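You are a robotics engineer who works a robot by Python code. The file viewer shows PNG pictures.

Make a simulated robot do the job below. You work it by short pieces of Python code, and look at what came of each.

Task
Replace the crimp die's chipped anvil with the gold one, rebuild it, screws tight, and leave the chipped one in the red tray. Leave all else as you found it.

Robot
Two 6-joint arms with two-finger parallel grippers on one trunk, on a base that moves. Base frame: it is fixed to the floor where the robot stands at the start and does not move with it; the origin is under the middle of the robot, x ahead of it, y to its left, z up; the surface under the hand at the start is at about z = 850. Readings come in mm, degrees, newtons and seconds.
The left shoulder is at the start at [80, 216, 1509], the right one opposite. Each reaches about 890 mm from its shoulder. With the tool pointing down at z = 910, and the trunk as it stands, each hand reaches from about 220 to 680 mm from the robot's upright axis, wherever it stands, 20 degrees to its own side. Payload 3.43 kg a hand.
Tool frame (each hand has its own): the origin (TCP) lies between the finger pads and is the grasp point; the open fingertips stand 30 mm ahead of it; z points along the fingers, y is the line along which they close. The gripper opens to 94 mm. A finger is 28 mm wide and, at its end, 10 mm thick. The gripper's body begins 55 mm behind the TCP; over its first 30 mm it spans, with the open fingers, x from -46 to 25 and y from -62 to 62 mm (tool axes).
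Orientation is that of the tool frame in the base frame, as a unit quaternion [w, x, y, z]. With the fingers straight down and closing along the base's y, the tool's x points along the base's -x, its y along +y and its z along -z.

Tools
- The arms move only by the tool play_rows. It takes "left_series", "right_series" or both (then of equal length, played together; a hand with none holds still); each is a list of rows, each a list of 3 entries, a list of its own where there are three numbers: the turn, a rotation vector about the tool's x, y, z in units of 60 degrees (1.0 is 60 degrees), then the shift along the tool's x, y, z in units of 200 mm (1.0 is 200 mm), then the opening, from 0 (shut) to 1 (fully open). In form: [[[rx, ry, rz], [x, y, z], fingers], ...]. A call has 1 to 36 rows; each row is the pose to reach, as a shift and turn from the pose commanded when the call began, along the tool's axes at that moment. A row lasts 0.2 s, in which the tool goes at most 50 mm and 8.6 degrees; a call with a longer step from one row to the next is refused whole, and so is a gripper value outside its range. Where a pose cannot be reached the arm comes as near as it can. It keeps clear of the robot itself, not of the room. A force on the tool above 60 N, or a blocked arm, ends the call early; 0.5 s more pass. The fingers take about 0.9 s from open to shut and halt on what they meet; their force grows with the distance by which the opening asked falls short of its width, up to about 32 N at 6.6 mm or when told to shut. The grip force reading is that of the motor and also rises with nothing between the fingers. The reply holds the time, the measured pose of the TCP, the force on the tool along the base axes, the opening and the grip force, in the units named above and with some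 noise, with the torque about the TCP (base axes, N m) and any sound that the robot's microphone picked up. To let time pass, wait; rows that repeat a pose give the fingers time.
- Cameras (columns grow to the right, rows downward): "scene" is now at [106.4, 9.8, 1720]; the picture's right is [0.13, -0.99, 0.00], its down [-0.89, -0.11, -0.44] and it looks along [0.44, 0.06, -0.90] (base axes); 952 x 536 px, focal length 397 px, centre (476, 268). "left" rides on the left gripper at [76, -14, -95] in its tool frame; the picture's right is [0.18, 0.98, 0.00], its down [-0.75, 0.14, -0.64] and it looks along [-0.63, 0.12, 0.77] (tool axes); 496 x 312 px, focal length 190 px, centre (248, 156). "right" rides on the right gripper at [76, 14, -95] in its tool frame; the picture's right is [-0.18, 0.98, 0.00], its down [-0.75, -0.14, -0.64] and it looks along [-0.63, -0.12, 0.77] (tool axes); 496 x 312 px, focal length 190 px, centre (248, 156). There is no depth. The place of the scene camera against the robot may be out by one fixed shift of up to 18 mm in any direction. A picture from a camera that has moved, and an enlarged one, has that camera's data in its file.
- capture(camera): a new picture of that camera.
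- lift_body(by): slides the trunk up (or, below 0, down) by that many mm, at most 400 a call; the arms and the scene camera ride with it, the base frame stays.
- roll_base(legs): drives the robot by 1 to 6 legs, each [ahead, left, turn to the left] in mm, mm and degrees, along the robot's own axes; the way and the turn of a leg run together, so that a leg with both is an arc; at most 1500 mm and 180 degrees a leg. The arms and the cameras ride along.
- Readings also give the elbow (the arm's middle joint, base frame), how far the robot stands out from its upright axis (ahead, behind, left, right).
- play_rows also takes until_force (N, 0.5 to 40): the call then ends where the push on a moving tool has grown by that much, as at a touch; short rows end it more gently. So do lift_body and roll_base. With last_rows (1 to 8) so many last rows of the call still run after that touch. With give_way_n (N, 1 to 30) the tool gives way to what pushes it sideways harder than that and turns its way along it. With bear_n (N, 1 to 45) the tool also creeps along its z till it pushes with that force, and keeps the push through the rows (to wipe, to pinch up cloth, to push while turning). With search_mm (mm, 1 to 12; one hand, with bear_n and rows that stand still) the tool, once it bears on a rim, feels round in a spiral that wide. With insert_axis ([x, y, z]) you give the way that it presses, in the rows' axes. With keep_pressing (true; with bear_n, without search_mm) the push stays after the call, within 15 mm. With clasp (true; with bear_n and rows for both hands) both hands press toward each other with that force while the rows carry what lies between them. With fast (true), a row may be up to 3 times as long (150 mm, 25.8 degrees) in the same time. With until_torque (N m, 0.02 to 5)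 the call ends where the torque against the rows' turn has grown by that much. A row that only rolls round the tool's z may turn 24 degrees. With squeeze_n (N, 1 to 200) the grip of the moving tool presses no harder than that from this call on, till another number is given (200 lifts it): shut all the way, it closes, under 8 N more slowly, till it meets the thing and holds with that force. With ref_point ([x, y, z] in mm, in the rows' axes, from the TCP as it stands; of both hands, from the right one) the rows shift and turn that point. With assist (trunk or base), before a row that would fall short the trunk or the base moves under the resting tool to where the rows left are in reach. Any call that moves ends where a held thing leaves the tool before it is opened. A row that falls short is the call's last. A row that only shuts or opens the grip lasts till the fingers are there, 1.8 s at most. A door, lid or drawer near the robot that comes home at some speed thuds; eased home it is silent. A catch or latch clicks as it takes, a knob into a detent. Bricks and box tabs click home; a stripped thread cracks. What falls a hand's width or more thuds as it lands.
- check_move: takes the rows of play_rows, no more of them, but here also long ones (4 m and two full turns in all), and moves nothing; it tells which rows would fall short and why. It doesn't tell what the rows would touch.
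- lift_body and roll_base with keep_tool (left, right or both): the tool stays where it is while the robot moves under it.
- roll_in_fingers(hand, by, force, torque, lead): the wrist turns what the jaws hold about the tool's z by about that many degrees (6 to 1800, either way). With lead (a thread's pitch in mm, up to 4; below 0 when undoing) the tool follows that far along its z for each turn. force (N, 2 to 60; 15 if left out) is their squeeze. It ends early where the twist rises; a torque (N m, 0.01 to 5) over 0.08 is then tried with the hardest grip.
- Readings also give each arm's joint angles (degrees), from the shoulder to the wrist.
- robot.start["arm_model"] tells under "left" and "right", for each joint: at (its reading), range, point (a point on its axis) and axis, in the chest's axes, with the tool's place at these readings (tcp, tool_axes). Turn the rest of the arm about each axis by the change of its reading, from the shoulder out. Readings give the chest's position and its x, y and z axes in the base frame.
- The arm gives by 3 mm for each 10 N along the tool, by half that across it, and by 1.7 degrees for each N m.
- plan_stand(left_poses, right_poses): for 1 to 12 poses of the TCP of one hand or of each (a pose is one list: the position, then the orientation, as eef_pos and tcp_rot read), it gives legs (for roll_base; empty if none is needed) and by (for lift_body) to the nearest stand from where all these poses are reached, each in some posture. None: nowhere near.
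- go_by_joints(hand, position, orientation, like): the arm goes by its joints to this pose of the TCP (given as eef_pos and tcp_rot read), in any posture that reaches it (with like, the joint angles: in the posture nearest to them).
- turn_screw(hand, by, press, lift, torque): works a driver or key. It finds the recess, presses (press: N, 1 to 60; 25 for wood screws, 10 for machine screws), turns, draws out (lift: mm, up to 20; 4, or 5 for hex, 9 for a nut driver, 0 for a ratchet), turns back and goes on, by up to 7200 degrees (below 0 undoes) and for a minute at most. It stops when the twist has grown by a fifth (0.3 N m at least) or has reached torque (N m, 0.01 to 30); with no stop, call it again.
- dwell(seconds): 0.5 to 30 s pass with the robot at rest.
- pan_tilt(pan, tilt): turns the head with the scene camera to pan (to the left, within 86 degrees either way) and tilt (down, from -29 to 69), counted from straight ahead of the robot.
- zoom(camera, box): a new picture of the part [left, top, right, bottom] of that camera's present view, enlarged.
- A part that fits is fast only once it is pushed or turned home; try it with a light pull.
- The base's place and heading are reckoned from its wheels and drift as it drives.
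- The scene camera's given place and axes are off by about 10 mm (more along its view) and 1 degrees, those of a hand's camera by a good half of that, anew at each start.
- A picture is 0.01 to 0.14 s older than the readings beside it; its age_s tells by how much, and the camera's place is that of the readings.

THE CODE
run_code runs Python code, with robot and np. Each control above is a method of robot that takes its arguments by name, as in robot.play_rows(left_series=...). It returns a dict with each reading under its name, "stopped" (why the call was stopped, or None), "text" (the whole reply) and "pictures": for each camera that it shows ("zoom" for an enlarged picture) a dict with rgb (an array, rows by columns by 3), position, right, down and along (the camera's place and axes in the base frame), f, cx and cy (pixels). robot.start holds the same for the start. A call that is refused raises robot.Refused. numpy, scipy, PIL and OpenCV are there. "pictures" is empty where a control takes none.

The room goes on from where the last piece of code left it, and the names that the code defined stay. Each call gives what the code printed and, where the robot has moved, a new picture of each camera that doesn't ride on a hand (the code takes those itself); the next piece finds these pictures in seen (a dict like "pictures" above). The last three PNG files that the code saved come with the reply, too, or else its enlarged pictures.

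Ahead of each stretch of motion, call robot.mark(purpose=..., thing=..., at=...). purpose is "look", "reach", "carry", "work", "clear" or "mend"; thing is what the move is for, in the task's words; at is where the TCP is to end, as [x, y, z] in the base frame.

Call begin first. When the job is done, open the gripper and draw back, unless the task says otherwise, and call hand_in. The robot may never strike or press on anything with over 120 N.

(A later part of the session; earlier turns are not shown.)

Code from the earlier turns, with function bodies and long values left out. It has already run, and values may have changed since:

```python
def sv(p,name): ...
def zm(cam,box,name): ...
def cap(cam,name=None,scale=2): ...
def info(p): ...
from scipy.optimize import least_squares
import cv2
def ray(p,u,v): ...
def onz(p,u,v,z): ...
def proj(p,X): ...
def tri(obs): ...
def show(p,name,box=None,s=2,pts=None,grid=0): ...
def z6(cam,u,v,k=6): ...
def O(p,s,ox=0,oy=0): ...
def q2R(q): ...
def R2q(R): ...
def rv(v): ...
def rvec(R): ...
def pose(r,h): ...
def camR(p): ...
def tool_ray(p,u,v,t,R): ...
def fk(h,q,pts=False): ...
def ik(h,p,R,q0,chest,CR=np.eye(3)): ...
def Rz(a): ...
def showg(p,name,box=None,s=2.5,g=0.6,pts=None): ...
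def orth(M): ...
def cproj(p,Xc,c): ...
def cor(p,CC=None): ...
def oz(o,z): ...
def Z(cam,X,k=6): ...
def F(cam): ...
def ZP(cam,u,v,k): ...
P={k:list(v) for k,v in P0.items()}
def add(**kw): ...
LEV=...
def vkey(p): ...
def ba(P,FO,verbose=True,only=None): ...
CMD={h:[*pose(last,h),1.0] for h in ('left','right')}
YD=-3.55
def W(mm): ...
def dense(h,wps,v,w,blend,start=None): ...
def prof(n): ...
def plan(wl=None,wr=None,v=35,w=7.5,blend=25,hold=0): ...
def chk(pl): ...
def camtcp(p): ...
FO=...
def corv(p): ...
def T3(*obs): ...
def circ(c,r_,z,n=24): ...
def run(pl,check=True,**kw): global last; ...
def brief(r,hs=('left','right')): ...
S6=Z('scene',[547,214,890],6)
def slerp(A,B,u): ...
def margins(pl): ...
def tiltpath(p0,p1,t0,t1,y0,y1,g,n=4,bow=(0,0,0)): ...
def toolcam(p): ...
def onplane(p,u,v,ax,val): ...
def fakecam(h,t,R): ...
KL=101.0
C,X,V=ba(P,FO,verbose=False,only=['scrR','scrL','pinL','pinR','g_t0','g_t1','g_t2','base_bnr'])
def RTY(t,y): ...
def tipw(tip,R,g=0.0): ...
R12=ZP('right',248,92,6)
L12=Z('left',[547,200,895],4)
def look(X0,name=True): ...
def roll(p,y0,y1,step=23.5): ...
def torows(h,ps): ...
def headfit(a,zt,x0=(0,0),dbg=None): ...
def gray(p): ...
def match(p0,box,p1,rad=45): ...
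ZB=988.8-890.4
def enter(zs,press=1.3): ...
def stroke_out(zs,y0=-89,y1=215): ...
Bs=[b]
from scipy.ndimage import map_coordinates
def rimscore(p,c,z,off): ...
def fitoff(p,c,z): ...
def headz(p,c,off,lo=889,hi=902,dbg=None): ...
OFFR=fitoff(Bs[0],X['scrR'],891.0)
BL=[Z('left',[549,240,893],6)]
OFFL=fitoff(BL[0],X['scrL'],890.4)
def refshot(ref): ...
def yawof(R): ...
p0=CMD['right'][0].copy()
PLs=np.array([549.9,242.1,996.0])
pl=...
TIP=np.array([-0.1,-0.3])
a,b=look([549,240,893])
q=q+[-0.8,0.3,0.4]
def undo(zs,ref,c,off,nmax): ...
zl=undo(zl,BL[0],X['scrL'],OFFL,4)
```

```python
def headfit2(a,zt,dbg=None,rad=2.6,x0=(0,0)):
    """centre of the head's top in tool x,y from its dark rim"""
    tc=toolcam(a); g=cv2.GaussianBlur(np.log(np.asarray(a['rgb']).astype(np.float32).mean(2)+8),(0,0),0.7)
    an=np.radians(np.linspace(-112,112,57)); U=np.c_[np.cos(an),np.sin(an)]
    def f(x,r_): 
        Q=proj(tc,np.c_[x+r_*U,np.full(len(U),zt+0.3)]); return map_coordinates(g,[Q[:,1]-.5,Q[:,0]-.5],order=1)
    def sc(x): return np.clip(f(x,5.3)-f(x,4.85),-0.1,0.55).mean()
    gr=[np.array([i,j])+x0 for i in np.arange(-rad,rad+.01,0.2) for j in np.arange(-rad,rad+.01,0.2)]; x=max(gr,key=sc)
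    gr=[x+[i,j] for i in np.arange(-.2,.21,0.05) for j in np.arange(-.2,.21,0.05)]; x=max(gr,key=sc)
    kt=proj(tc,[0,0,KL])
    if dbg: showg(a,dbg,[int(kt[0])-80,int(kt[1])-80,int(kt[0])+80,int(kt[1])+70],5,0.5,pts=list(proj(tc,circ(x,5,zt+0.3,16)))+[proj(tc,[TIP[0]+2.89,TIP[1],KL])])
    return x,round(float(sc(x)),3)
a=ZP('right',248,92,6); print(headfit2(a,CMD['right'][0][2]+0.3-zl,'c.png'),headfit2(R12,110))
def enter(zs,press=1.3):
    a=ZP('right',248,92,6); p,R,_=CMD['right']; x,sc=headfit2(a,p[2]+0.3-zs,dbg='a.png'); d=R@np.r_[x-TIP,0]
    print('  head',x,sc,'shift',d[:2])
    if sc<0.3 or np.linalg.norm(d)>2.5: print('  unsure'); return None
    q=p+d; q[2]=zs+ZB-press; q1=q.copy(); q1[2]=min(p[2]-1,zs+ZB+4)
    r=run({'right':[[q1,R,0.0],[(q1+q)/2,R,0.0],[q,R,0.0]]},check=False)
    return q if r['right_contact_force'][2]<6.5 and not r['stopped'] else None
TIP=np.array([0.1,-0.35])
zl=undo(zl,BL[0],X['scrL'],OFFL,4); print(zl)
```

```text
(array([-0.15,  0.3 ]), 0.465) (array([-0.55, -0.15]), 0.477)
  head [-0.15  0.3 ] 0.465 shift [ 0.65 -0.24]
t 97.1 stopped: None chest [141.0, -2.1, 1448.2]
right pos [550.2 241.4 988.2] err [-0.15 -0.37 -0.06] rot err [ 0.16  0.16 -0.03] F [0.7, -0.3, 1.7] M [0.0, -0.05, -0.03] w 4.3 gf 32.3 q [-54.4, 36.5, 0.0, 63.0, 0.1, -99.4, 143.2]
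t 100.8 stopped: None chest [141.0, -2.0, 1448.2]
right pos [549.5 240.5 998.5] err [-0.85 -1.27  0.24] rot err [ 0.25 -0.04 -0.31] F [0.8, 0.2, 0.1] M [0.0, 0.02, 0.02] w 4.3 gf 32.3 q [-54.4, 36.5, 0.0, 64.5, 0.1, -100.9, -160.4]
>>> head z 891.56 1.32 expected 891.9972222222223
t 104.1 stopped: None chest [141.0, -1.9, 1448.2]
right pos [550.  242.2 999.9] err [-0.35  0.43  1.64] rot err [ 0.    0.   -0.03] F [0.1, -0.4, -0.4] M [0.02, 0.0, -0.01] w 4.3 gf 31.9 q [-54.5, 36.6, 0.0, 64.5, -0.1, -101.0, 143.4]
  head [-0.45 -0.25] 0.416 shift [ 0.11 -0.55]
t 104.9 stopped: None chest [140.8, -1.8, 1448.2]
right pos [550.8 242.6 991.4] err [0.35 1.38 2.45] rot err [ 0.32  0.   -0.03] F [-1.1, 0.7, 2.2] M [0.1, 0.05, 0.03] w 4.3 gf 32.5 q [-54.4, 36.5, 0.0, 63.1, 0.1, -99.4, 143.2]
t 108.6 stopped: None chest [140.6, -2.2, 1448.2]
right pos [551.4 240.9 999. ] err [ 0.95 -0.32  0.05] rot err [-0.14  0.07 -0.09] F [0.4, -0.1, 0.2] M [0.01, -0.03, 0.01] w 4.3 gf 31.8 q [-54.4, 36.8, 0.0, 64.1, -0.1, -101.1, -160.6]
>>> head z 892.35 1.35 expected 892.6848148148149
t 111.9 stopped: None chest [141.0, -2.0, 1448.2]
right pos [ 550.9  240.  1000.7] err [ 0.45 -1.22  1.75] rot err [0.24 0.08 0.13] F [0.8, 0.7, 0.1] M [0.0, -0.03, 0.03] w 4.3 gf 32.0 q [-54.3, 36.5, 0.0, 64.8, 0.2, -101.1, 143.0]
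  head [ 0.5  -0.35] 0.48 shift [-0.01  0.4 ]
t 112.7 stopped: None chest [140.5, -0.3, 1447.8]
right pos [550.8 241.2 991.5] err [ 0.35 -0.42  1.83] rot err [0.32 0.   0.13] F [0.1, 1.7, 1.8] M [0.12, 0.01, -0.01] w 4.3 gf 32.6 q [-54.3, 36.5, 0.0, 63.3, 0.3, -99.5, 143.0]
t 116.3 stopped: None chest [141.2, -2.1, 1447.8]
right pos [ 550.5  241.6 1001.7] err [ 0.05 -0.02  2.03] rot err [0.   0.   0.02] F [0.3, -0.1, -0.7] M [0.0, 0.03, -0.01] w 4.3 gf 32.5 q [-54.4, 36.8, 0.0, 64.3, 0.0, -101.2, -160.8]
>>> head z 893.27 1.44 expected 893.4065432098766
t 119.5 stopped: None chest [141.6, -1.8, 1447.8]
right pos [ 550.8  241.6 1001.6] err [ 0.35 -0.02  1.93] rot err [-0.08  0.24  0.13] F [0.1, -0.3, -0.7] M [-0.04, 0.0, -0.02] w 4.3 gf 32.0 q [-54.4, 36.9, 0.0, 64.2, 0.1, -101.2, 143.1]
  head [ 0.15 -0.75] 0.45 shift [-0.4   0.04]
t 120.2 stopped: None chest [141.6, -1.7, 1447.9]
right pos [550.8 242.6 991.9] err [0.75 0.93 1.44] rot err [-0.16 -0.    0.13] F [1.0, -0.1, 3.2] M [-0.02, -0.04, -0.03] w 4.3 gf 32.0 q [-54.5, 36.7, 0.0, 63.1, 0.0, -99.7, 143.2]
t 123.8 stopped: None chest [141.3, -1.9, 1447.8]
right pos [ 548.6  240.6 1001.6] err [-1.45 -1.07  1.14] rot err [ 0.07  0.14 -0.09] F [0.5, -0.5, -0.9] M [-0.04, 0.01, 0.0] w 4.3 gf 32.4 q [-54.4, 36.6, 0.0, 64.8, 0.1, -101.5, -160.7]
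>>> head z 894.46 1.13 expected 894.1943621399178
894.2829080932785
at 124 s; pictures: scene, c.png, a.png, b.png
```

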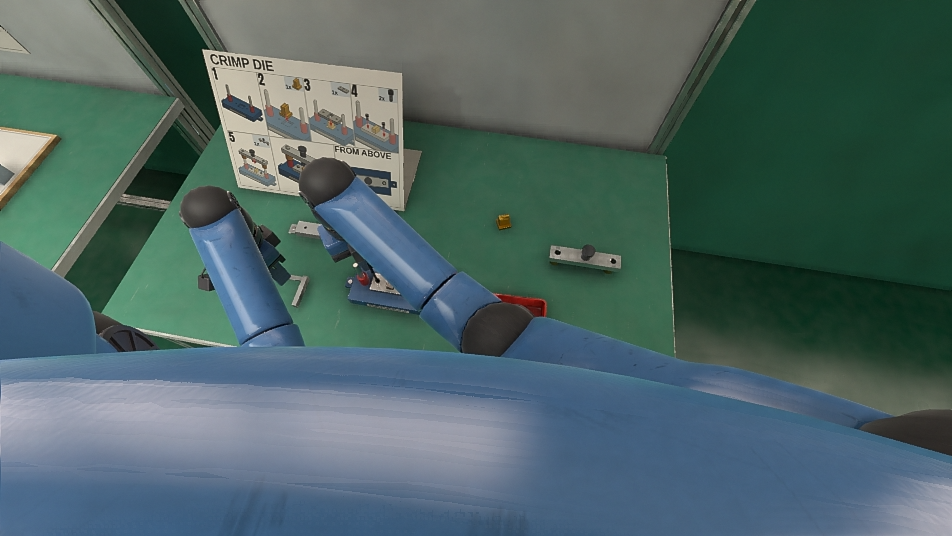

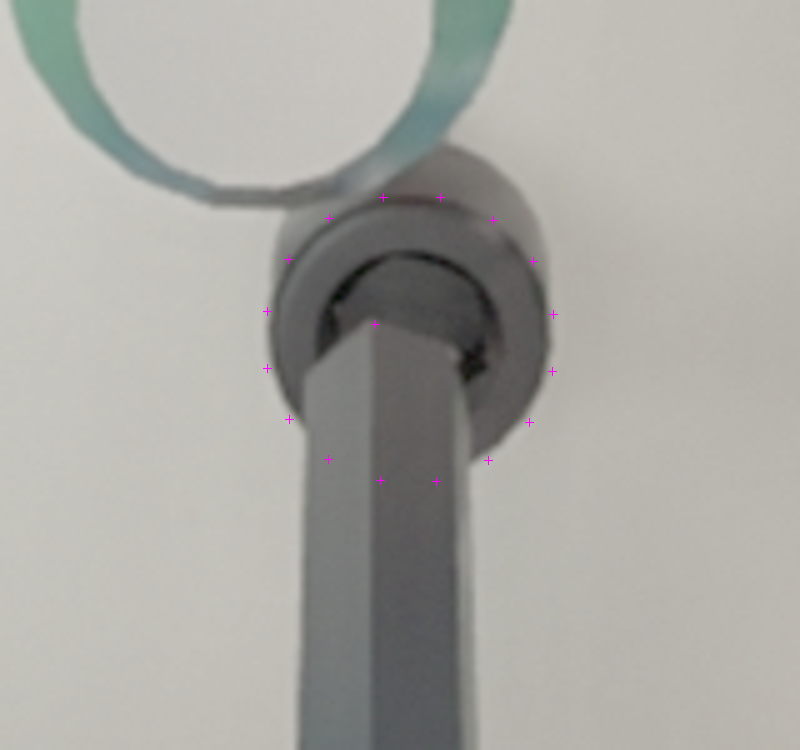

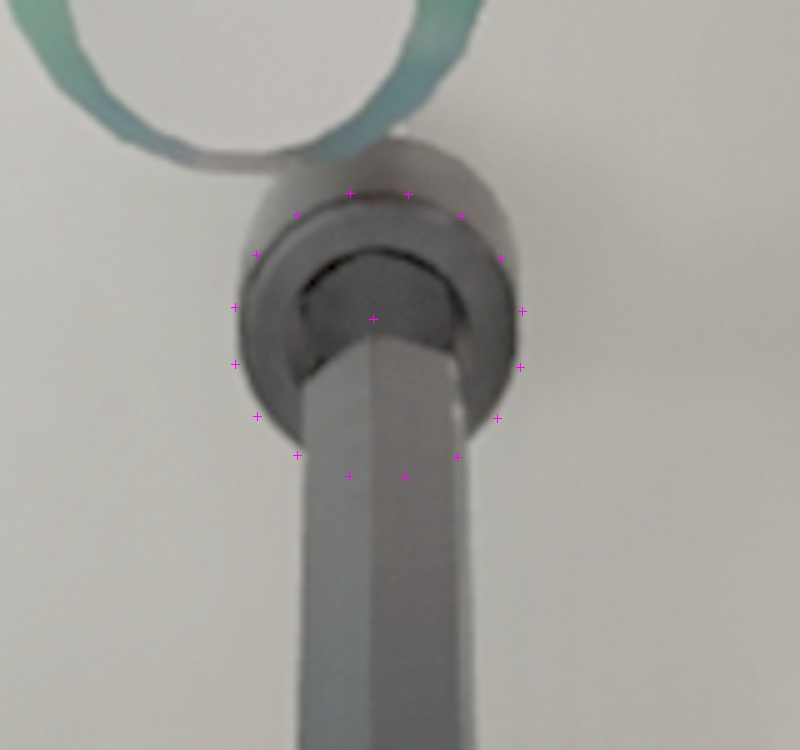

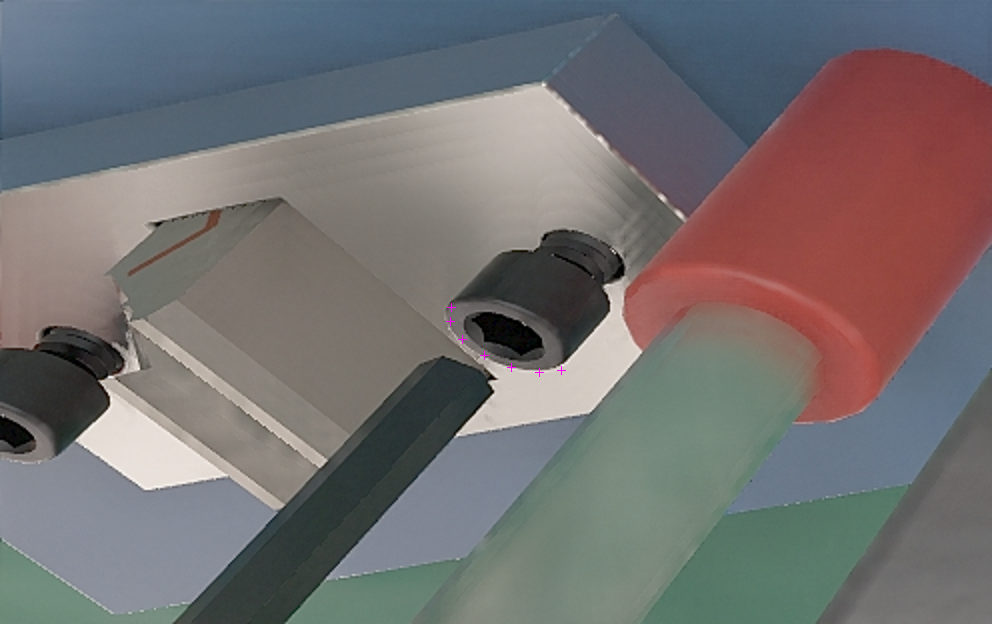

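```python
TIP=np.array([-0.15,-0.35])
Bl4=refshot(BL[0])
zl=undo(894.4,BL[0],X['scrL'],OFFL,1); print(zl)
```

```text
t 127.1 stopped: None chest [141.6, -1.8, 1447.8]
right pos [ 551.   240.5 1001.1] err [ 0.95 -1.17  0.64] rot err [ 0.    0.   -0.03] F [-0.1, -0.5, -0.7] M [0.06, -0.02, -0.01] w 4.3 gf 32.3 q [-54.4, 36.7, 0.0, 64.6, -0.1, -101.4, 143.2]
  head [ 0.1 -0.8] 0.465 shift [-0.45  0.24]
t 128.1 stopped: None chest [141.6, -1.6, 1447.8]
right pos [550.2 240.8 992.1] err [ 0.61 -1.11  0.6 ] rot err [0.   0.   0.21] F [-0.1, 0.8, 0.3] M [0.06, 0.01, 0.05] w 4.3 gf 32.6 q [-54.4, 36.5, 0.0, 63.5, 0.0, -100.0, 143.1]
t 131.5 stopped: None chest [141.4, -1.9, 1447.8]
right pos [ 550.   240.7 1001.6] err [ 0.41 -1.21  0.1 ] rot err [-0.11 -0.03 -0.31] F [0.4, -0.5, -0.5] M [-0.05, -0.04, -0.02] w 4.3 gf 31.8 q [-54.5, 36.6, 0.0, 64.9, -0.1, -101.6, -160.4]
>>> head z 893.9 1.22 expected 895.2333333333333
893.9
at 132 s; pictures: scene, a.png, b.png
```

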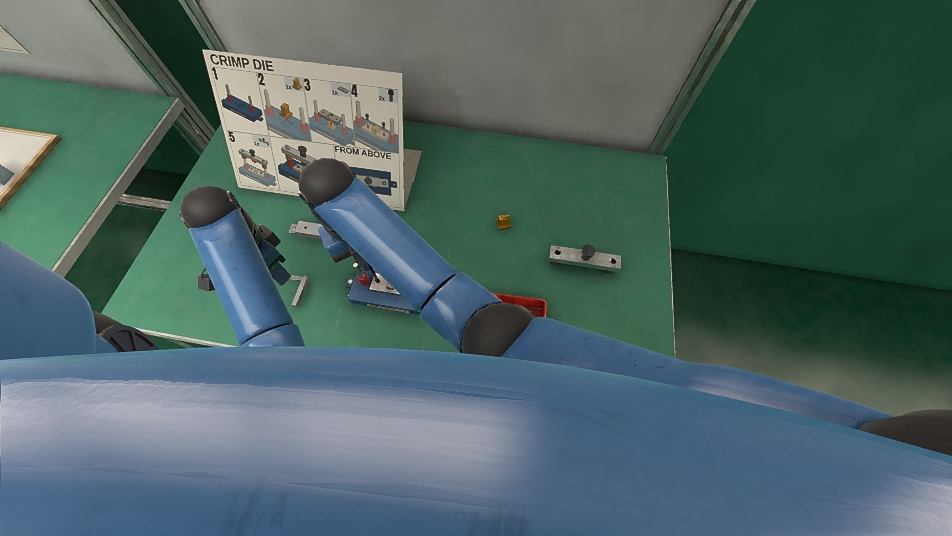

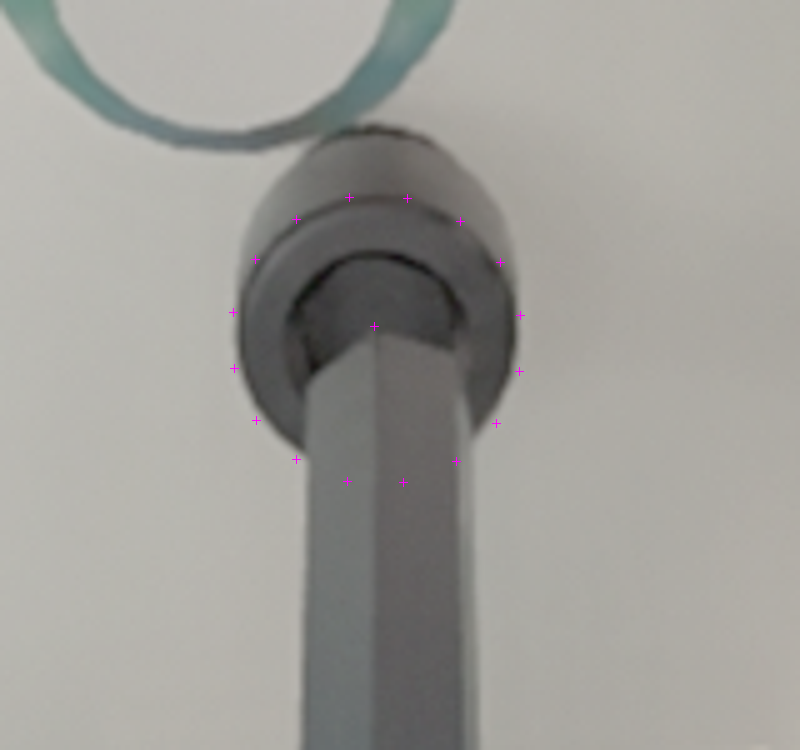

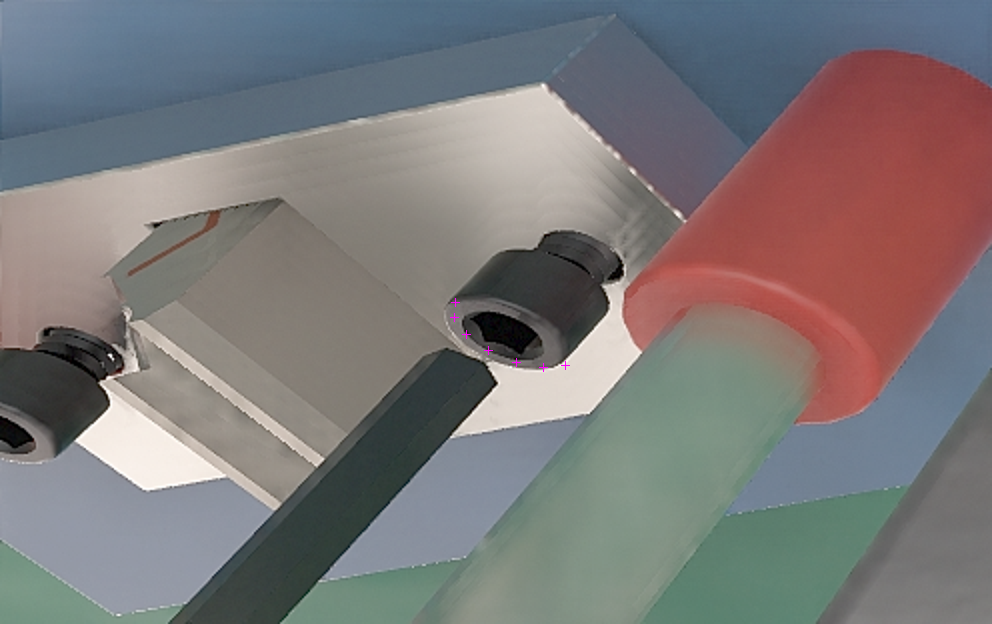

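```python
s6=O(S6,3,276,148); r12=O(R12,2.5); l12=O(L12,2.5)
add(clamp_tnr=[s6(917,584),r12(411,73),l12(215,256)],clamp_tnl=[s6(215,466),l12(846,129)],clamp_tfr=[s6(996,293),r12(496,597),l12(513,469)],scrL=[s6(356,320),l12(840,313)],scrR=[s6(841,401),l12(413,390),r12(633,355)],pinR=s6(1030,210),base_tfr=l12(486,573),
    win_nr=[s6(644,489),r12(922,107),l12(508,246)],win_nl=[s6(515,467),r12(1151,78),l12(623,225)],win_fr=[s6(699,292),r12(941,463)])
LEV[2]=['clamp_tnr','clamp_tnl','clamp_tfr','win_nr','win_nl','win_fr']
C,X,V=ba(P,FO,verbose=False,only=['scrR','scrL','pinL','pinR','g_t0','g_t1','g_t2','base_bnr','base_tnr','base_tnl','base_tfr']+LEV[2])
DC=(X['scrR'][:2]+X['scrL'][:2])/2; print(DC)
RPARK=np.array([595,-230,982.]); RC=Rz(YD-90); ey=rv([0,0,YD])[:2,1]; ex=rv([0,0,YD])[:2,0]
wr=[([552,241.5,1009],Rz(213)),([602,225,1012],Rz(207)),([602,60,1002],Rz(188)),(RPARK,Rz(150))]
wl=[([*(DC+135*ey),944],RC,W(56)),([*DC,944],RC)]
pl=plan(wl=wl,wr=wr,blend=25); margins(pl)
print([(round(a_[0][1]),round(b_[0][1])) for a_,b_ in zip(pl['left'],pl['right'])])
robot.mark(purpose='reach',thing='clamp plate',at=[*DC,944])
r=run(pl)
L13=ZP('left',258,100,2.2); showg(L13,'b.png',g=0.8,pts=[proj(cor(L13),X[k]) for k in LEV[2]+['pinL','pinR']])
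t,R=camtcp(L13); print(t-CMD['left'][0],rvec(R@CMD['left'][1].T))
S13=Z('scene',[547,214,890],6); show(S13,'a.png',[276,148,676,388],3)
```

```text
cost 75.85845456808582 275
[[-4.95  4.36  1.02  0.18  0.05 -0.48  0.23  0.49  0.69  0.09  0.07  0.06]
 [ 0.46 -2.01  8.95 -0.12 -0.33 -0.12  0.3   0.5   0.65  0.09  0.11  0.08]
 [ 2.93 21.34  4.02  0.2   0.5   0.39  1.58  1.83  1.35  0.12  0.11  0.07]]
[13.6  29.11  0.72 -0.45  1.    0.15] [0.12 0.64 0.17 0.53 0.65 0.06]
base_tnr [497.66 132.16 875.11] [0.32 0.32 0.8 ]
base_bnr [497.71 132.27 851.24] [0.32 0.32 0.82]
clamp_tnr [526.21 173.36 885.08] [0.29 0.28 0.8 ]
pinR [543.88 154.13 953.38] [0.33 0.29 0.76]
scrR [545.48 185.01 891.16] [0.29 0.28 0.8 ]
scrL [549.15 242.81 891.2 ] [0.29 0.29 0.8 ]
pinL [551.04 273.79 953.4 ] [0.31 0.3  0.76]
clamp_tnl [531.45 256.82 885.11] [0.28 0.28 0.79]
base_tnl [508.23 301.05 875.21] [0.29 0.29 0.81]
base_tfr [587.12 126.98 875.29] [0.36 0.36 0.81]
g_t1 [727.23   0.86 857.74] [0.47 0.42 0.84]
g_t0 [738.05 -26.35 857.72] [0.5  0.45 0.85]
g_t2 [752.41  11.15 857.91] [0.5  0.43 0.85]
clamp_tfr [563.95 171.02 885.18] [0.32 0.31 0.8 ]
win_nr [534.43 206.88 885.27] [0.29 0.28 0.8 ]
win_nl [535.41 222.25 885.29] [0.29 0.28 0.8 ]
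win_fr [559.68 205.42 885.22] [0.33 0.29 0.82]
worst [('g_s2', 'right', 2.3), ('lr_fi', 'left', 2.3), ('keyshort', 'scene', 2.3), ('rr_no', 'scene', 2.3), ('rr_ni', 'scene', 1.7)]
[547.31 213.91]
left [9, 9, 8, 8, 8, 8, 8, 7, 7, 7, 7, 7, 6, 6, 6, 6, 6, 6] [   0.   -4.    0.  112.    0. -108.  -94.]
right [12, 12, 13, 12, 9, 6, 4, 3, 1, 1, 0, 0, 0, 0, 0, 0, 0, 0] [   2.    5.    0.  109.   -0. -114. -152.]
[(439, 242), (434, 237), (427, 227), (418, 201), (409, 166), (401, 132), (392, 97), (383, 63), (374, 28), (365, -6), (357, -41), (342, -75), (317, -109), (287, -144), (258, -178), (233, -207), (219, -224), (214, -230)]
t 135.6 stopped: None chest [141.4, -1.9, 1447.8]
left pos [546.5 215.  946.6] err [-0.81  1.09  2.6 ] rot err [-0.57 -0.06 -0.26] F [-0.2, -0.4, -0.3] M [0.01, 0.02, 0.0] w 55.9 gf 0.1 q [0.7, -3.9, 0.0, 112.6, 0.6, -108.6, -94.1]
right pos [ 595.5 -232.4  983.2] err [ 0.5 -2.4  1.2] rot err [ 0.11 -0.03  0.09] F [-0.3, -0.6, 0.4] M [-0.03, -0.02, 0.04] w 4.3 gf 31.5 q [2.1, 5.2, 0.0, 109.0, 0.2, -114.2, -152.3]
[-0.74  0.73  2.12] [-0.6  -0.07 -0.21]
at 136 s; pictures: scene, b.png, a.png
```

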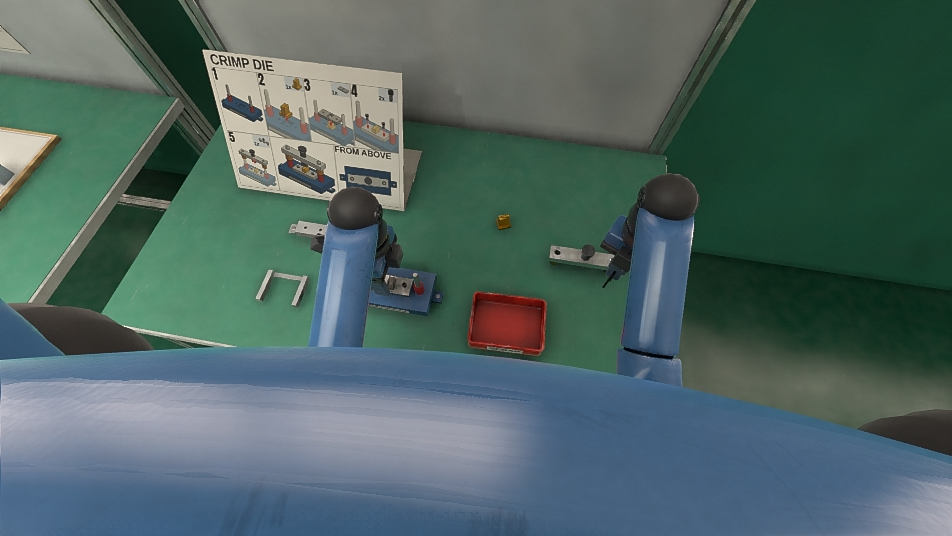

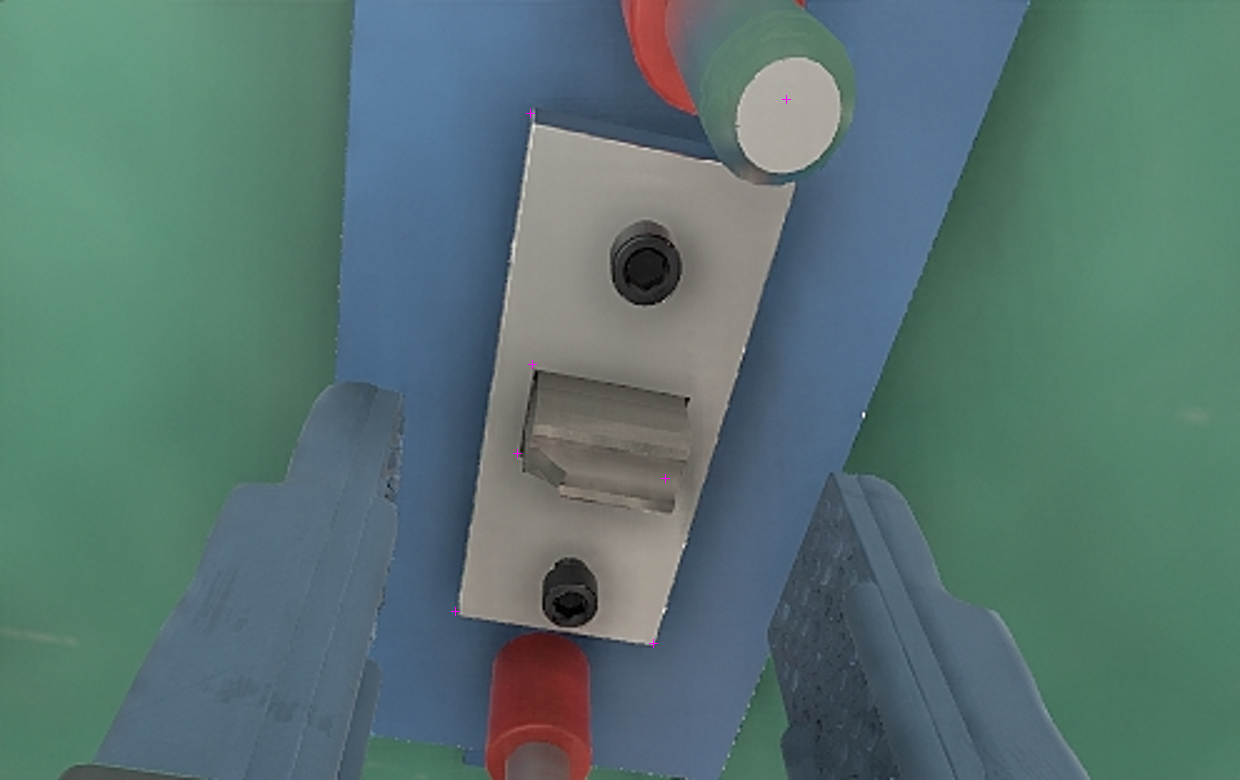

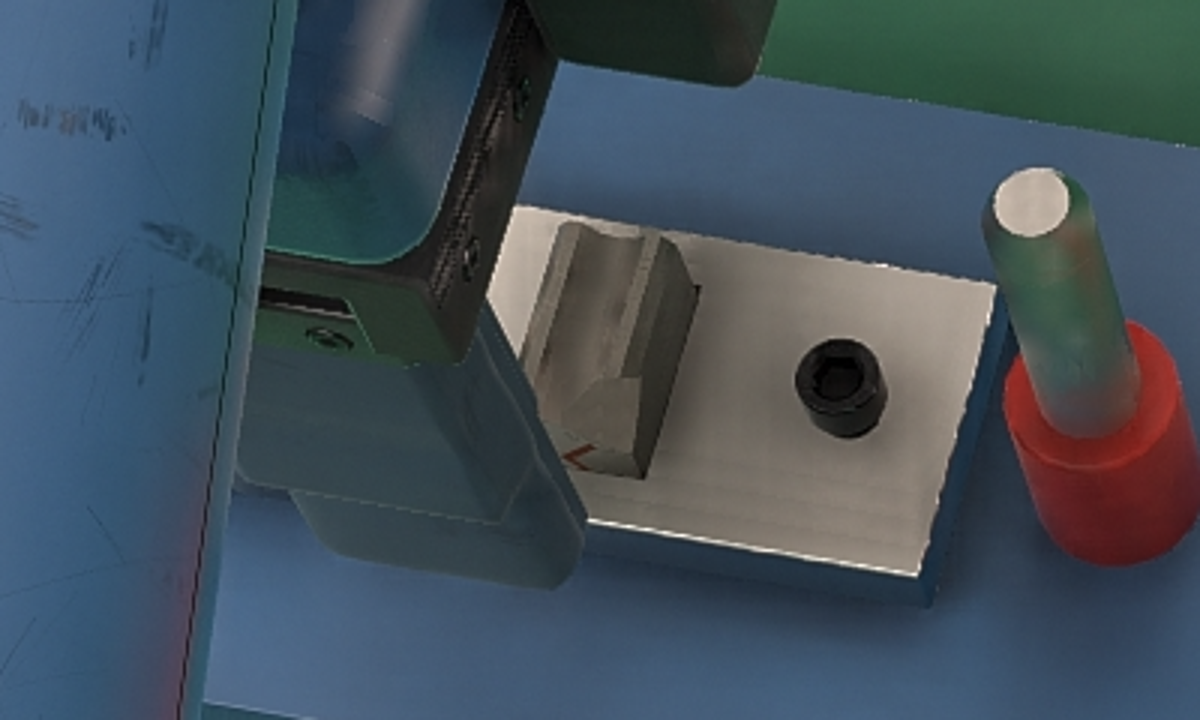

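```python
l13=O(L13,2.5)
def handpose(ob,sr=0.12):
    p=ob[0][1][0]; t0,R0_=camtcp(p)
    def res(x):
        R=rv(x[3:])@R0_; r=[]
        for k,(p,u,v) in ob:
            Xk=X[k] if isinstance(k,str) else np.asarray(k,float); r+=list((proj(toolcam(p),R.T@(Xk-x[:3]))-[u,v])/0.7)
        return np.r_[r,x[3:]/sr,(x[:3]-t0)/[3,3,1.0]]
    s=least_squares(res,np.r_[t0,0,0,0]); h=p['cam']
    print('pnp',s.x[:3],'vs cmd',s.x[:3]-CMD[h][0],'vs reading',s.x[:3]-t0,'rot vs cmd',rvec(rv(s.x[3:])@R0_@CMD[h][1].T),'res',np.abs(s.fun[:-6]).max().round(1))
    return s.x[:3],rv(s.x[3:])@R0_
ob=[('clamp_tnl',l13(533,124)),('clamp_tnr',l13(458,615)),('clamp_tfr',l13(656,644)),('win_nl',l13(535,369)),('pinL',l13(789,115))]
t,R=handpose(ob)
for k,o in ob: add(**{k:o})
FO+=[(l13(404,394),1,-1,55.9),(l13(832,472),1,1,55.9),(l13(767,633),-1,1,55.9)]
C,X,V=ba(P,FO,verbose=True,only=['scrR','scrL','pinL','pinR','g_t0','g_t1','g_t2','base_bnr','base_tnr','base_tnl','base_tfr']+LEV[2])
t,R=handpose(ob)
```

```text
pnp [545.99 215.75 946.83] vs cmd [-1.33  1.84  2.83] vs reading [-0.59  1.11  0.7 ] rot vs cmd [-0.6  -0.13 -0.22] res 1.3
cost 80.29433716790908 291
[[-5.1   4.33  0.59  0.16  0.09 -0.47  0.2   0.47  0.63  0.07  0.06  0.06]
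 [ 0.43 -2.04  8.79 -0.13 -0.32 -0.13  0.3   0.49  0.61  0.09  0.1   0.08]
 [ 3.63 21.38  4.19  0.2   0.46  0.39  1.5   1.76  1.33  0.11  0.1   0.07]]
[13.63 29.13  0.78 -0.66  1.33  0.14] [0.11 0.63 0.14 0.52 0.63 0.06]
base_tnr [497.74 131.94 875.26] [0.29 0.3  0.78]
base_bnr [497.79 132.06 851.39] [0.29 0.3  0.8 ]
clamp_tnr [526.27 173.15 885.22] [0.25 0.26 0.77]
pinR [543.93 153.89 953.55] [0.29 0.26 0.73]
scrR [545.53 184.81 891.3 ] [0.26 0.26 0.77]
scrL [549.2  242.6  891.35] [0.26 0.26 0.78]
pinL [551.11 273.5  953.58] [0.26 0.25 0.74]
clamp_tnl [531.51 256.53 885.25] [0.24 0.25 0.77]
base_tnl [508.28 300.81 875.36] [0.26 0.27 0.79]
base_tfr [587.21 126.8  875.43] [0.33 0.34 0.78]
g_t1 [727.3    0.85 857.9 ] [0.46 0.41 0.81]
g_t0 [738.13 -26.36 857.86] [0.49 0.45 0.82]
g_t2 [752.49  11.15 858.08] [0.49 0.42 0.83]
clamp_tfr [564.03 170.86 885.3 ] [0.28 0.29 0.77]
win_nr [534.47 206.69 885.41] [0.26 0.26 0.77]
win_nl [535.45 222.08 885.43] [0.25 0.25 0.77]
win_fr [559.74 205.24 885.35] [0.3  0.27 0.79]
worst [('lr_fi', 'left', 2.4), ('rr_no', 'scene', 2.4), ('keyshort', 'scene', 2.3), ('g_s2', 'right', 2.3), ('rr_ni', 'scene', 1.8)]
left [ 308.6  401.7 1134. ] [-0.07 -0.33 -0.09  0.03 -0.03  0.01]
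left [ 450.2  400.5 1073.9] [-0.68  0.65  0.42 -0.02 -0.02 -0.03]
left [ 456.4  464.4 1030.6] [-0.13 -0.62  0.02  0.04  0.    0.03]
left [ 515.8  391.8 1020.1] [-0.21  1.02  0.04 -0.03  0.   -0.03]
left [ 537.3  292.8 1040.6] [-0.27 -0.28 -0.39  0.01 -0.01  0.  ]
left [ 633.7   64.7 1092.9] [ 0.41  0.34  0.16 -0.04  0.02  0.  ]
right [ 381.7  -20.  1107.5] [ 0.16  0.76 -0.16 -0.04  0.02  0.03]
right [ 468.   199.2 1095.6] [-0.18 -0.52  0.03  0.03 -0.   -0.02]
right [ 524.   -21.6 1048.4] [-0.16  0.32  0.06 -0.02 -0.02 -0.  ]
right [ 526.6  140.4 1113.6] [-0.47 -0.45 -0.04  0.04 -0.03 -0.01]
scene [ 106.4    9.8 1720. ] [-0.02  0.01 -0.11 -0.   -0.01  0.01]
scene [ 246.9    8.1 1660.3] [-0.02  0.04  0.15 -0.01  0.   -0.01]
scene [ 247.2    8.1 1660.2] [ 0.01 -0.07 -0.01  0.02  0.   -0.  ]
scene [ 248.1    8.  1660.1] [ 0.04  0.03 -0.02 -0.    0.01  0.01]
pnp [546.14 215.2  946.57] vs cmd [-1.18  1.29  2.57] vs reading [-0.44  0.56  0.44] rot vs cmd [-0.57 -0.11 -0.24] res 1.1
at 136 s; pictures: none, as the robot has not moved
```

```python
dL=t-CMD['left'][0]; dRL=R@CMD['left'][1].T; print(dL)
CMD['left'][0],CMD['left'][1]=t,R
DC=(X['scrR'][:2]+X['scrL'][:2])/2
PC=np.r_[(X['clamp_tnl'][:2]+X['clamp_tfr'][:2])/2,907.0]; print(PC,DC)
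robot.mark(purpose='reach',thing='clamp plate',at=PC.tolist())
r=run(plan(wl=[(PC+[0,0,20],RC,W(50)),(PC,RC)],v=20))
L14=ZP('left',258,125,1.8); showg(L14,'a.png',g=0.8,pts=[proj(cor(L14),X[k]) for k in LEV[2]+['pinL','pinR']])
r=run({'left':[[PC,RC,0.0]]})
L15=ZP('left',258,125,1.8); showg(L15,'b.png',g=0.8); CL_ON=list(CMD['left'])
S15=Z('scene',[547,214,890],6); show(S15,'c.png',[276,148,676,388],3)
```

```text
[-1.18  1.29  2.57]
[547.77 213.69 907.  ] [547.36 213.7 ]
t 136.4 stopped: None chest [141.6, -1.9, 1447.8]
left pos [549.1 212.3 906.7] err [ 1.33 -1.39 -0.3 ] rot err [0.   0.   0.23] F [-1.0, -0.1, 1.0] M [0.03, -0.02, 0.01] w 49.5 gf 0.0 q [0.1, -4.5, 0.0, 105.8, 0.1, -101.3, -93.1]
t 137.4 stopped: None chest [141.5, -2.1, 1447.8]
left pos [549.2 212.3 907. ] err [ 1.43 -1.39  0.  ] rot err [ 0.08 -0.08  0.23] F [0.0, -1.8, 0.9] M [0.06, -0.03, 0.01] w 37.8 gf 32.3 q [0.0, -4.4, 0.0, 105.8, 0.0, -101.3, -93.1]
{'left_mean force': [-0.15, -0.05, 0.28], 'right_mean force': [0.24, 0.1, -0.19]}
at 137 s; pictures: scene, a.png, b.png, c.png
```

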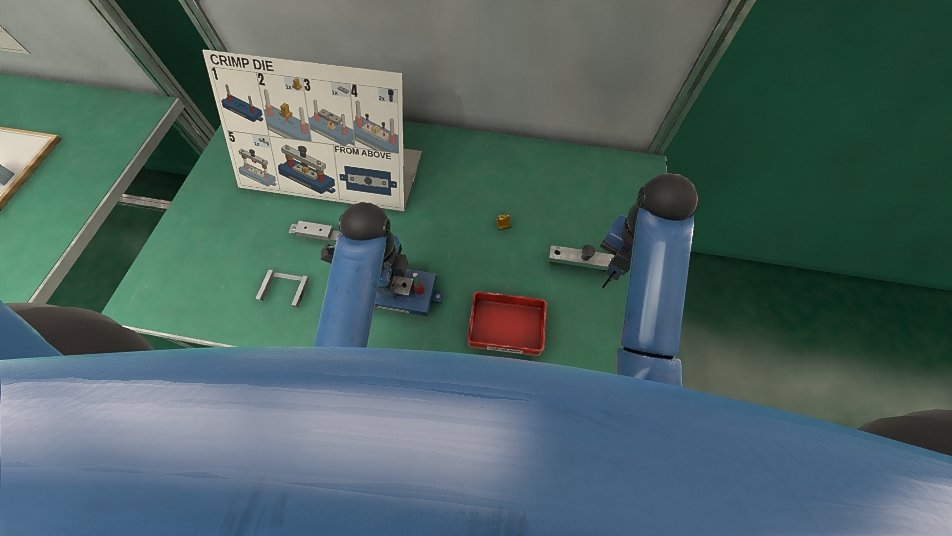

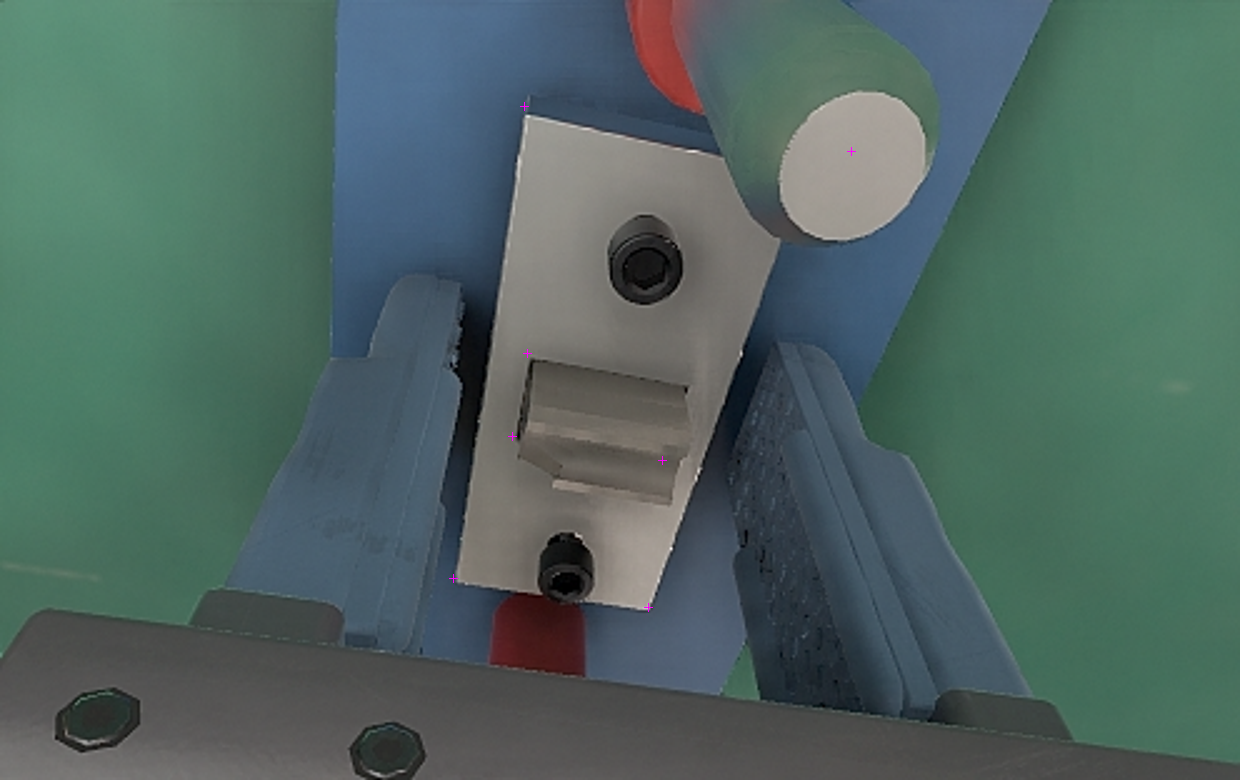

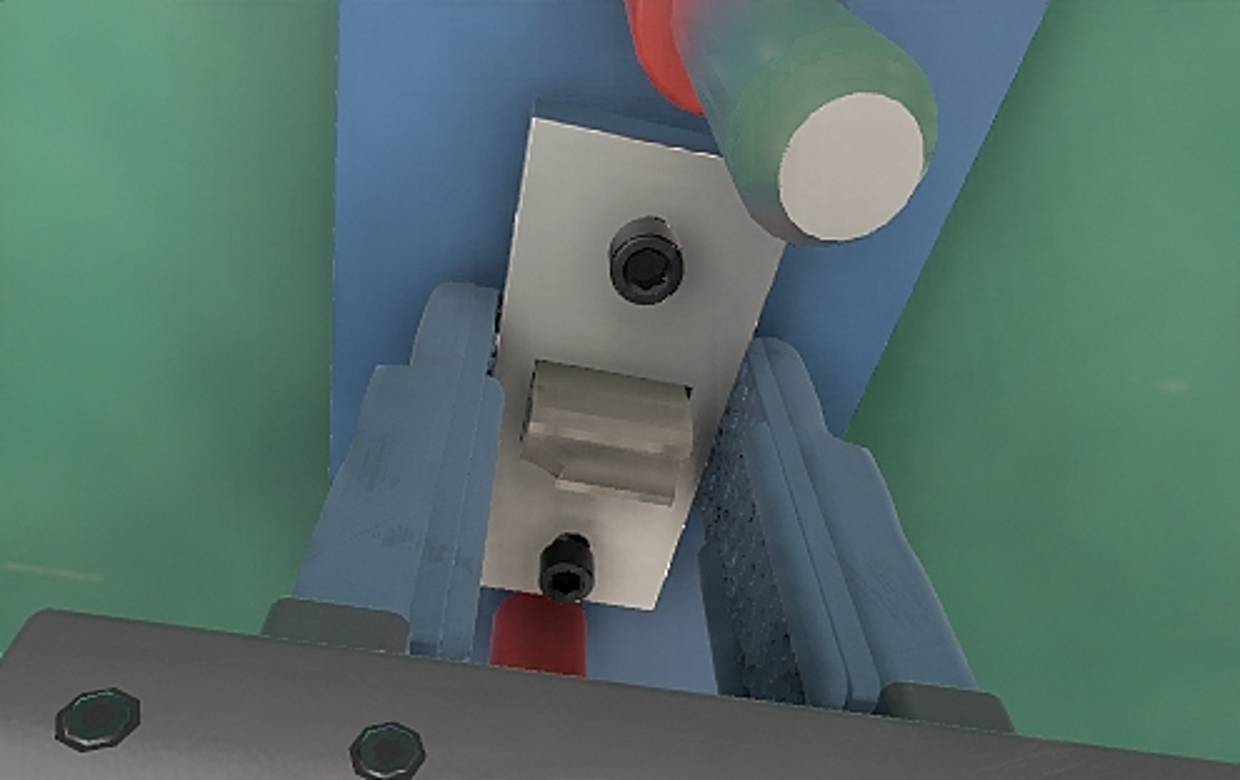

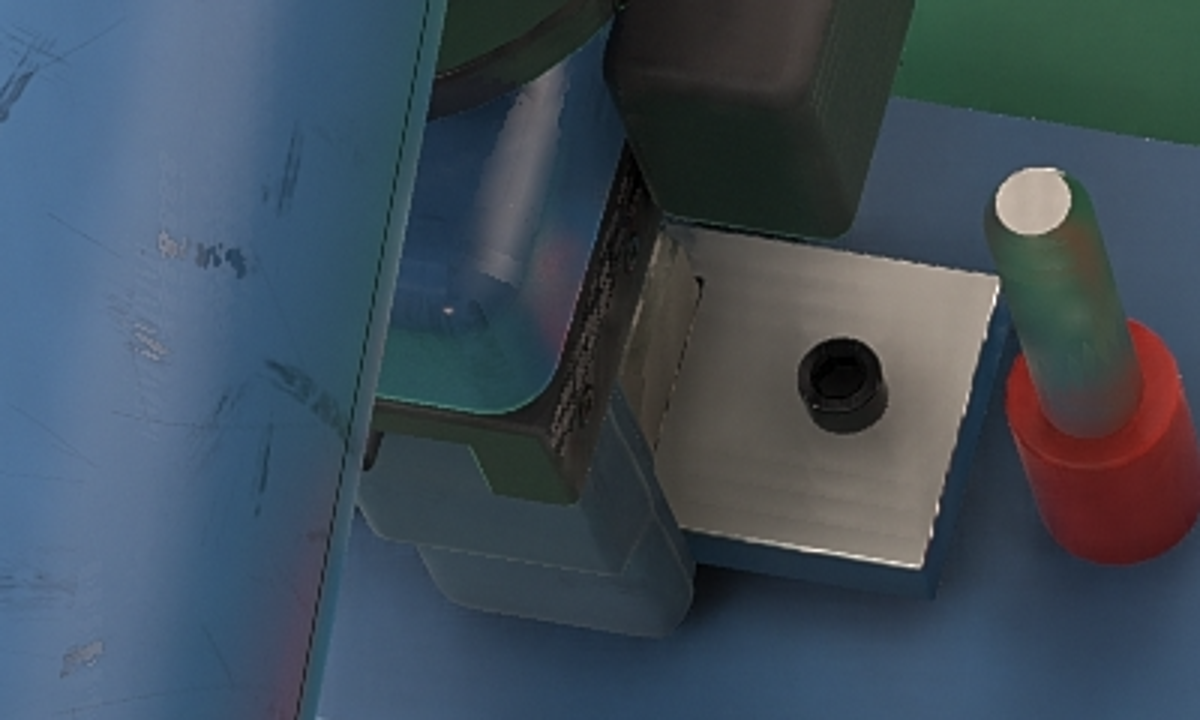

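```python
PC2=PC+[-0.7,0,0]
robot.mark(purpose='carry',thing='clamp plate with its screws',at=(PC2+[0,0,34]).tolist())
r=run(plan(wl=[(PC2+[0,0,1],),(PC2+[0,0,34],)],v=5,blend=0.5),until_force=12)
L16=ZP('left',258,125,1.8); showg(L16,'b.png',g=0.8); CL_UP=list(CMD['left'])
S16=Z('scene',[547,214,890],6); show(S16,'c.png',[276,148,676,388],3)
```

```text
t 139.8 stopped: None chest [142.2, -2.5, 1448.9]
left pos [548.7 213.7 940.8] err [ 1.63  0.01 -0.2 ] rot err [0.   0.   0.31] F [-0.5, -0.5, -2.5] M [-0.03, -0.01, 0.02] w 37.8 gf 32.1 q [0.1, -3.7, 0.0, 111.5, 0.1, -107.7, -93.2]
at 140 s; pictures: scene, b.png, c.png
```

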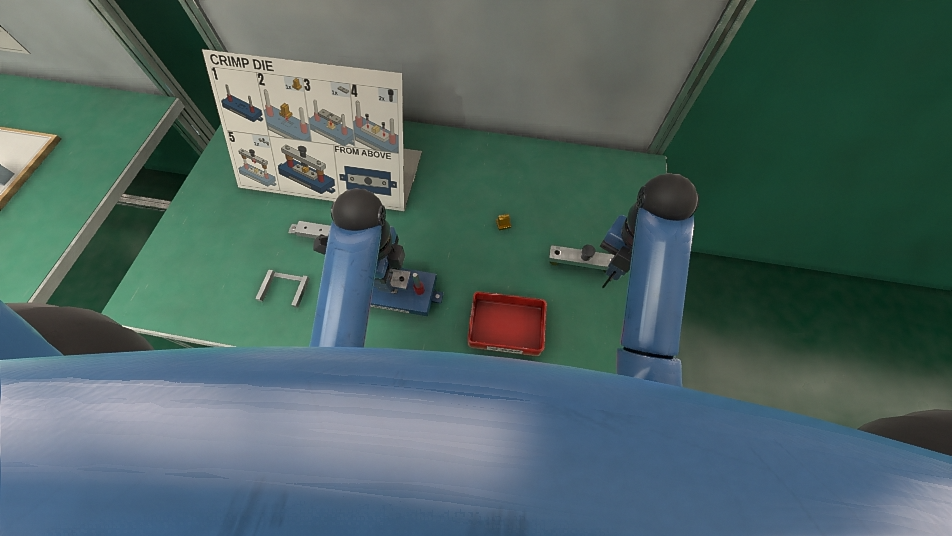

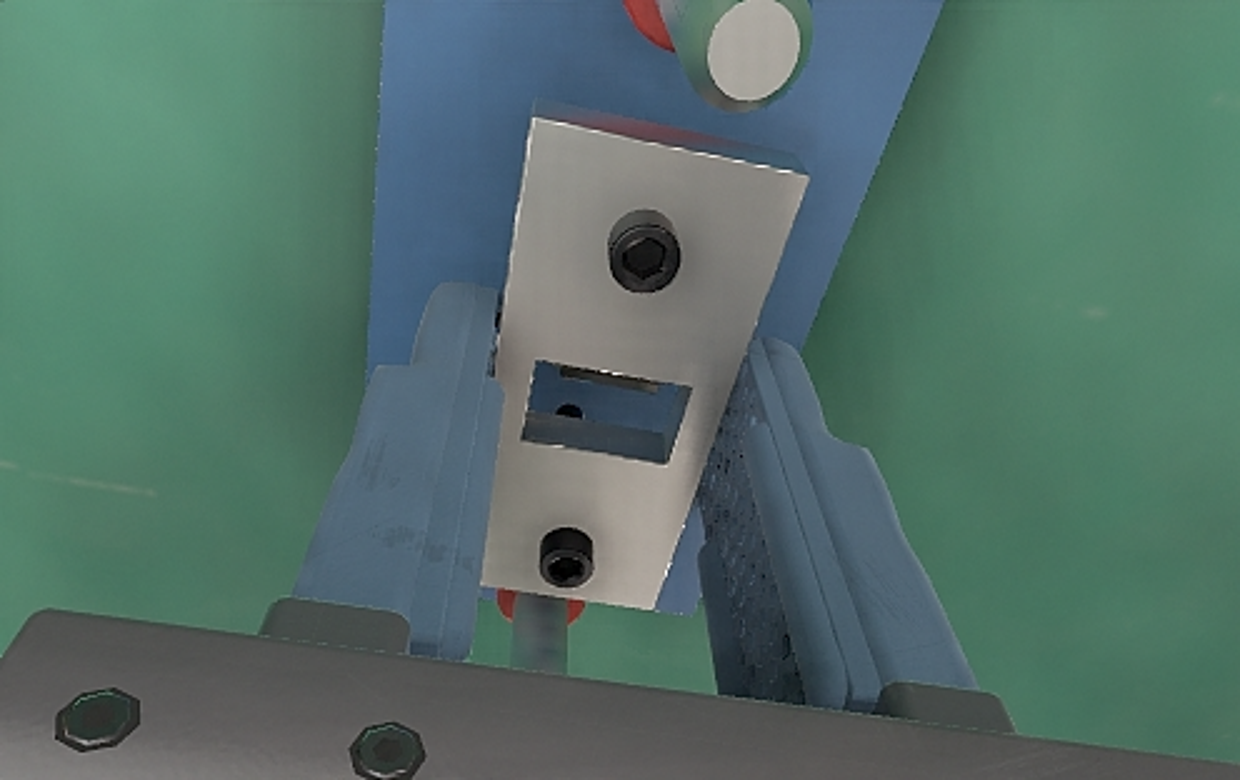

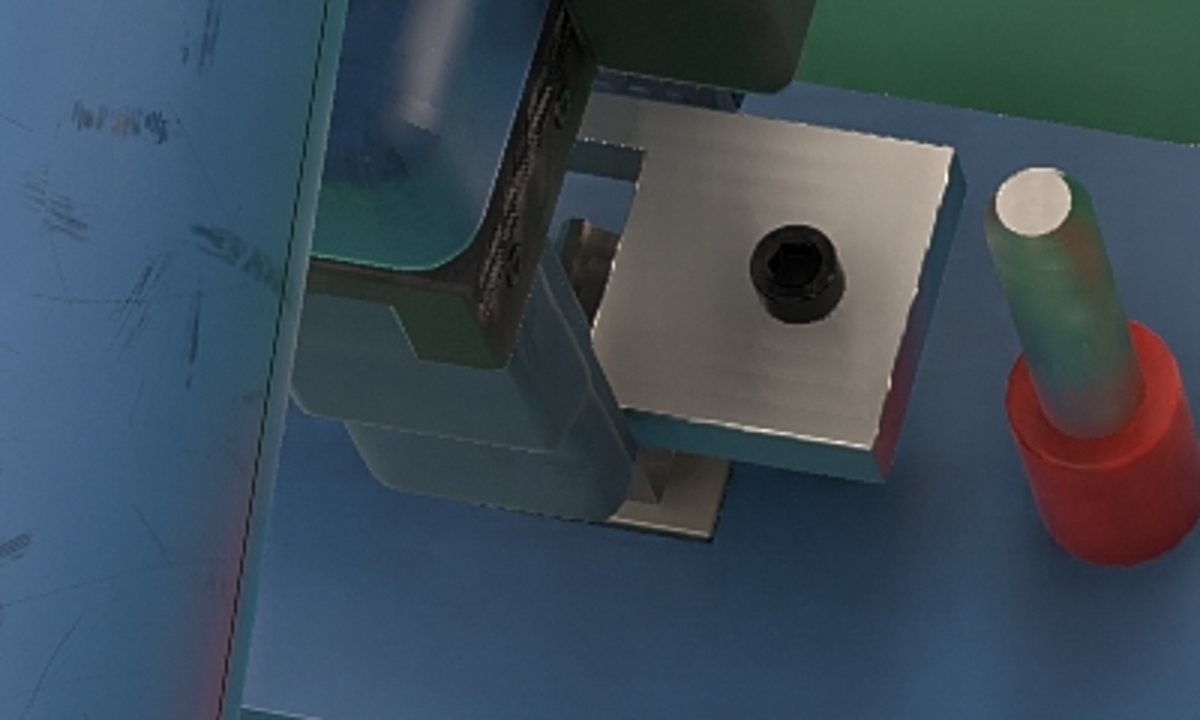

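```python
Sf=F('scene'); print('card',onz(cor(Sf),405,211,851),onz(cor(Sf),238,188,851))
CP=np.r_[PC2[:2]+102*ex]
robot.mark(purpose='carry',thing='clamp plate with its screws',at=[*CP,883])
r=run(plan(wl=[([*(PC2[:2]+80*ex),941],),([*CP,915],),([*CP,890],)],v=25,blend=20))
r=run(plan(wl=[([*CP,880],)],v=2),until_force=5)
L17=ZP('left',258,125,1.8); showg(L17,'b.png',g=0.8)
S17=Z('scene',[600,214,870],5); show(S17,'c.png',[226,68,726,468],2.4)
```

```text
card [755.23 231.03 851.  ] [774.21 654.6  851.  ]
t 141.8 stopped: None chest [142.1, -2.5, 1448.9]
left pos [650.4 207.9 890.8] err [1.53 0.52 0.8 ] rot err [0.   0.   0.23] F [0.8, 0.4, -2.6] M [0.02, -0.02, -0.02] w 37.8 gf 32.1 q [-0.7, 11.7, 0.0, 83.9, 0.1, -95.6, -92.4]
t 143.6 stopped: None chest [142.0, -2.6, 1448.9]
left pos [651.5 207.8 880.7] err [2.63 0.42 0.7 ] rot err [ 0.08 -0.08  0.23] F [1.5, 1.0, 0.3] M [-0.07, -0.02, 0.02] w 37.8 gf 31.7 q [-0.7, 11.7, 0.0, 82.1, 0.0, -93.8, -92.4]
at 144 s; pictures: scene, b.png, c.png
```

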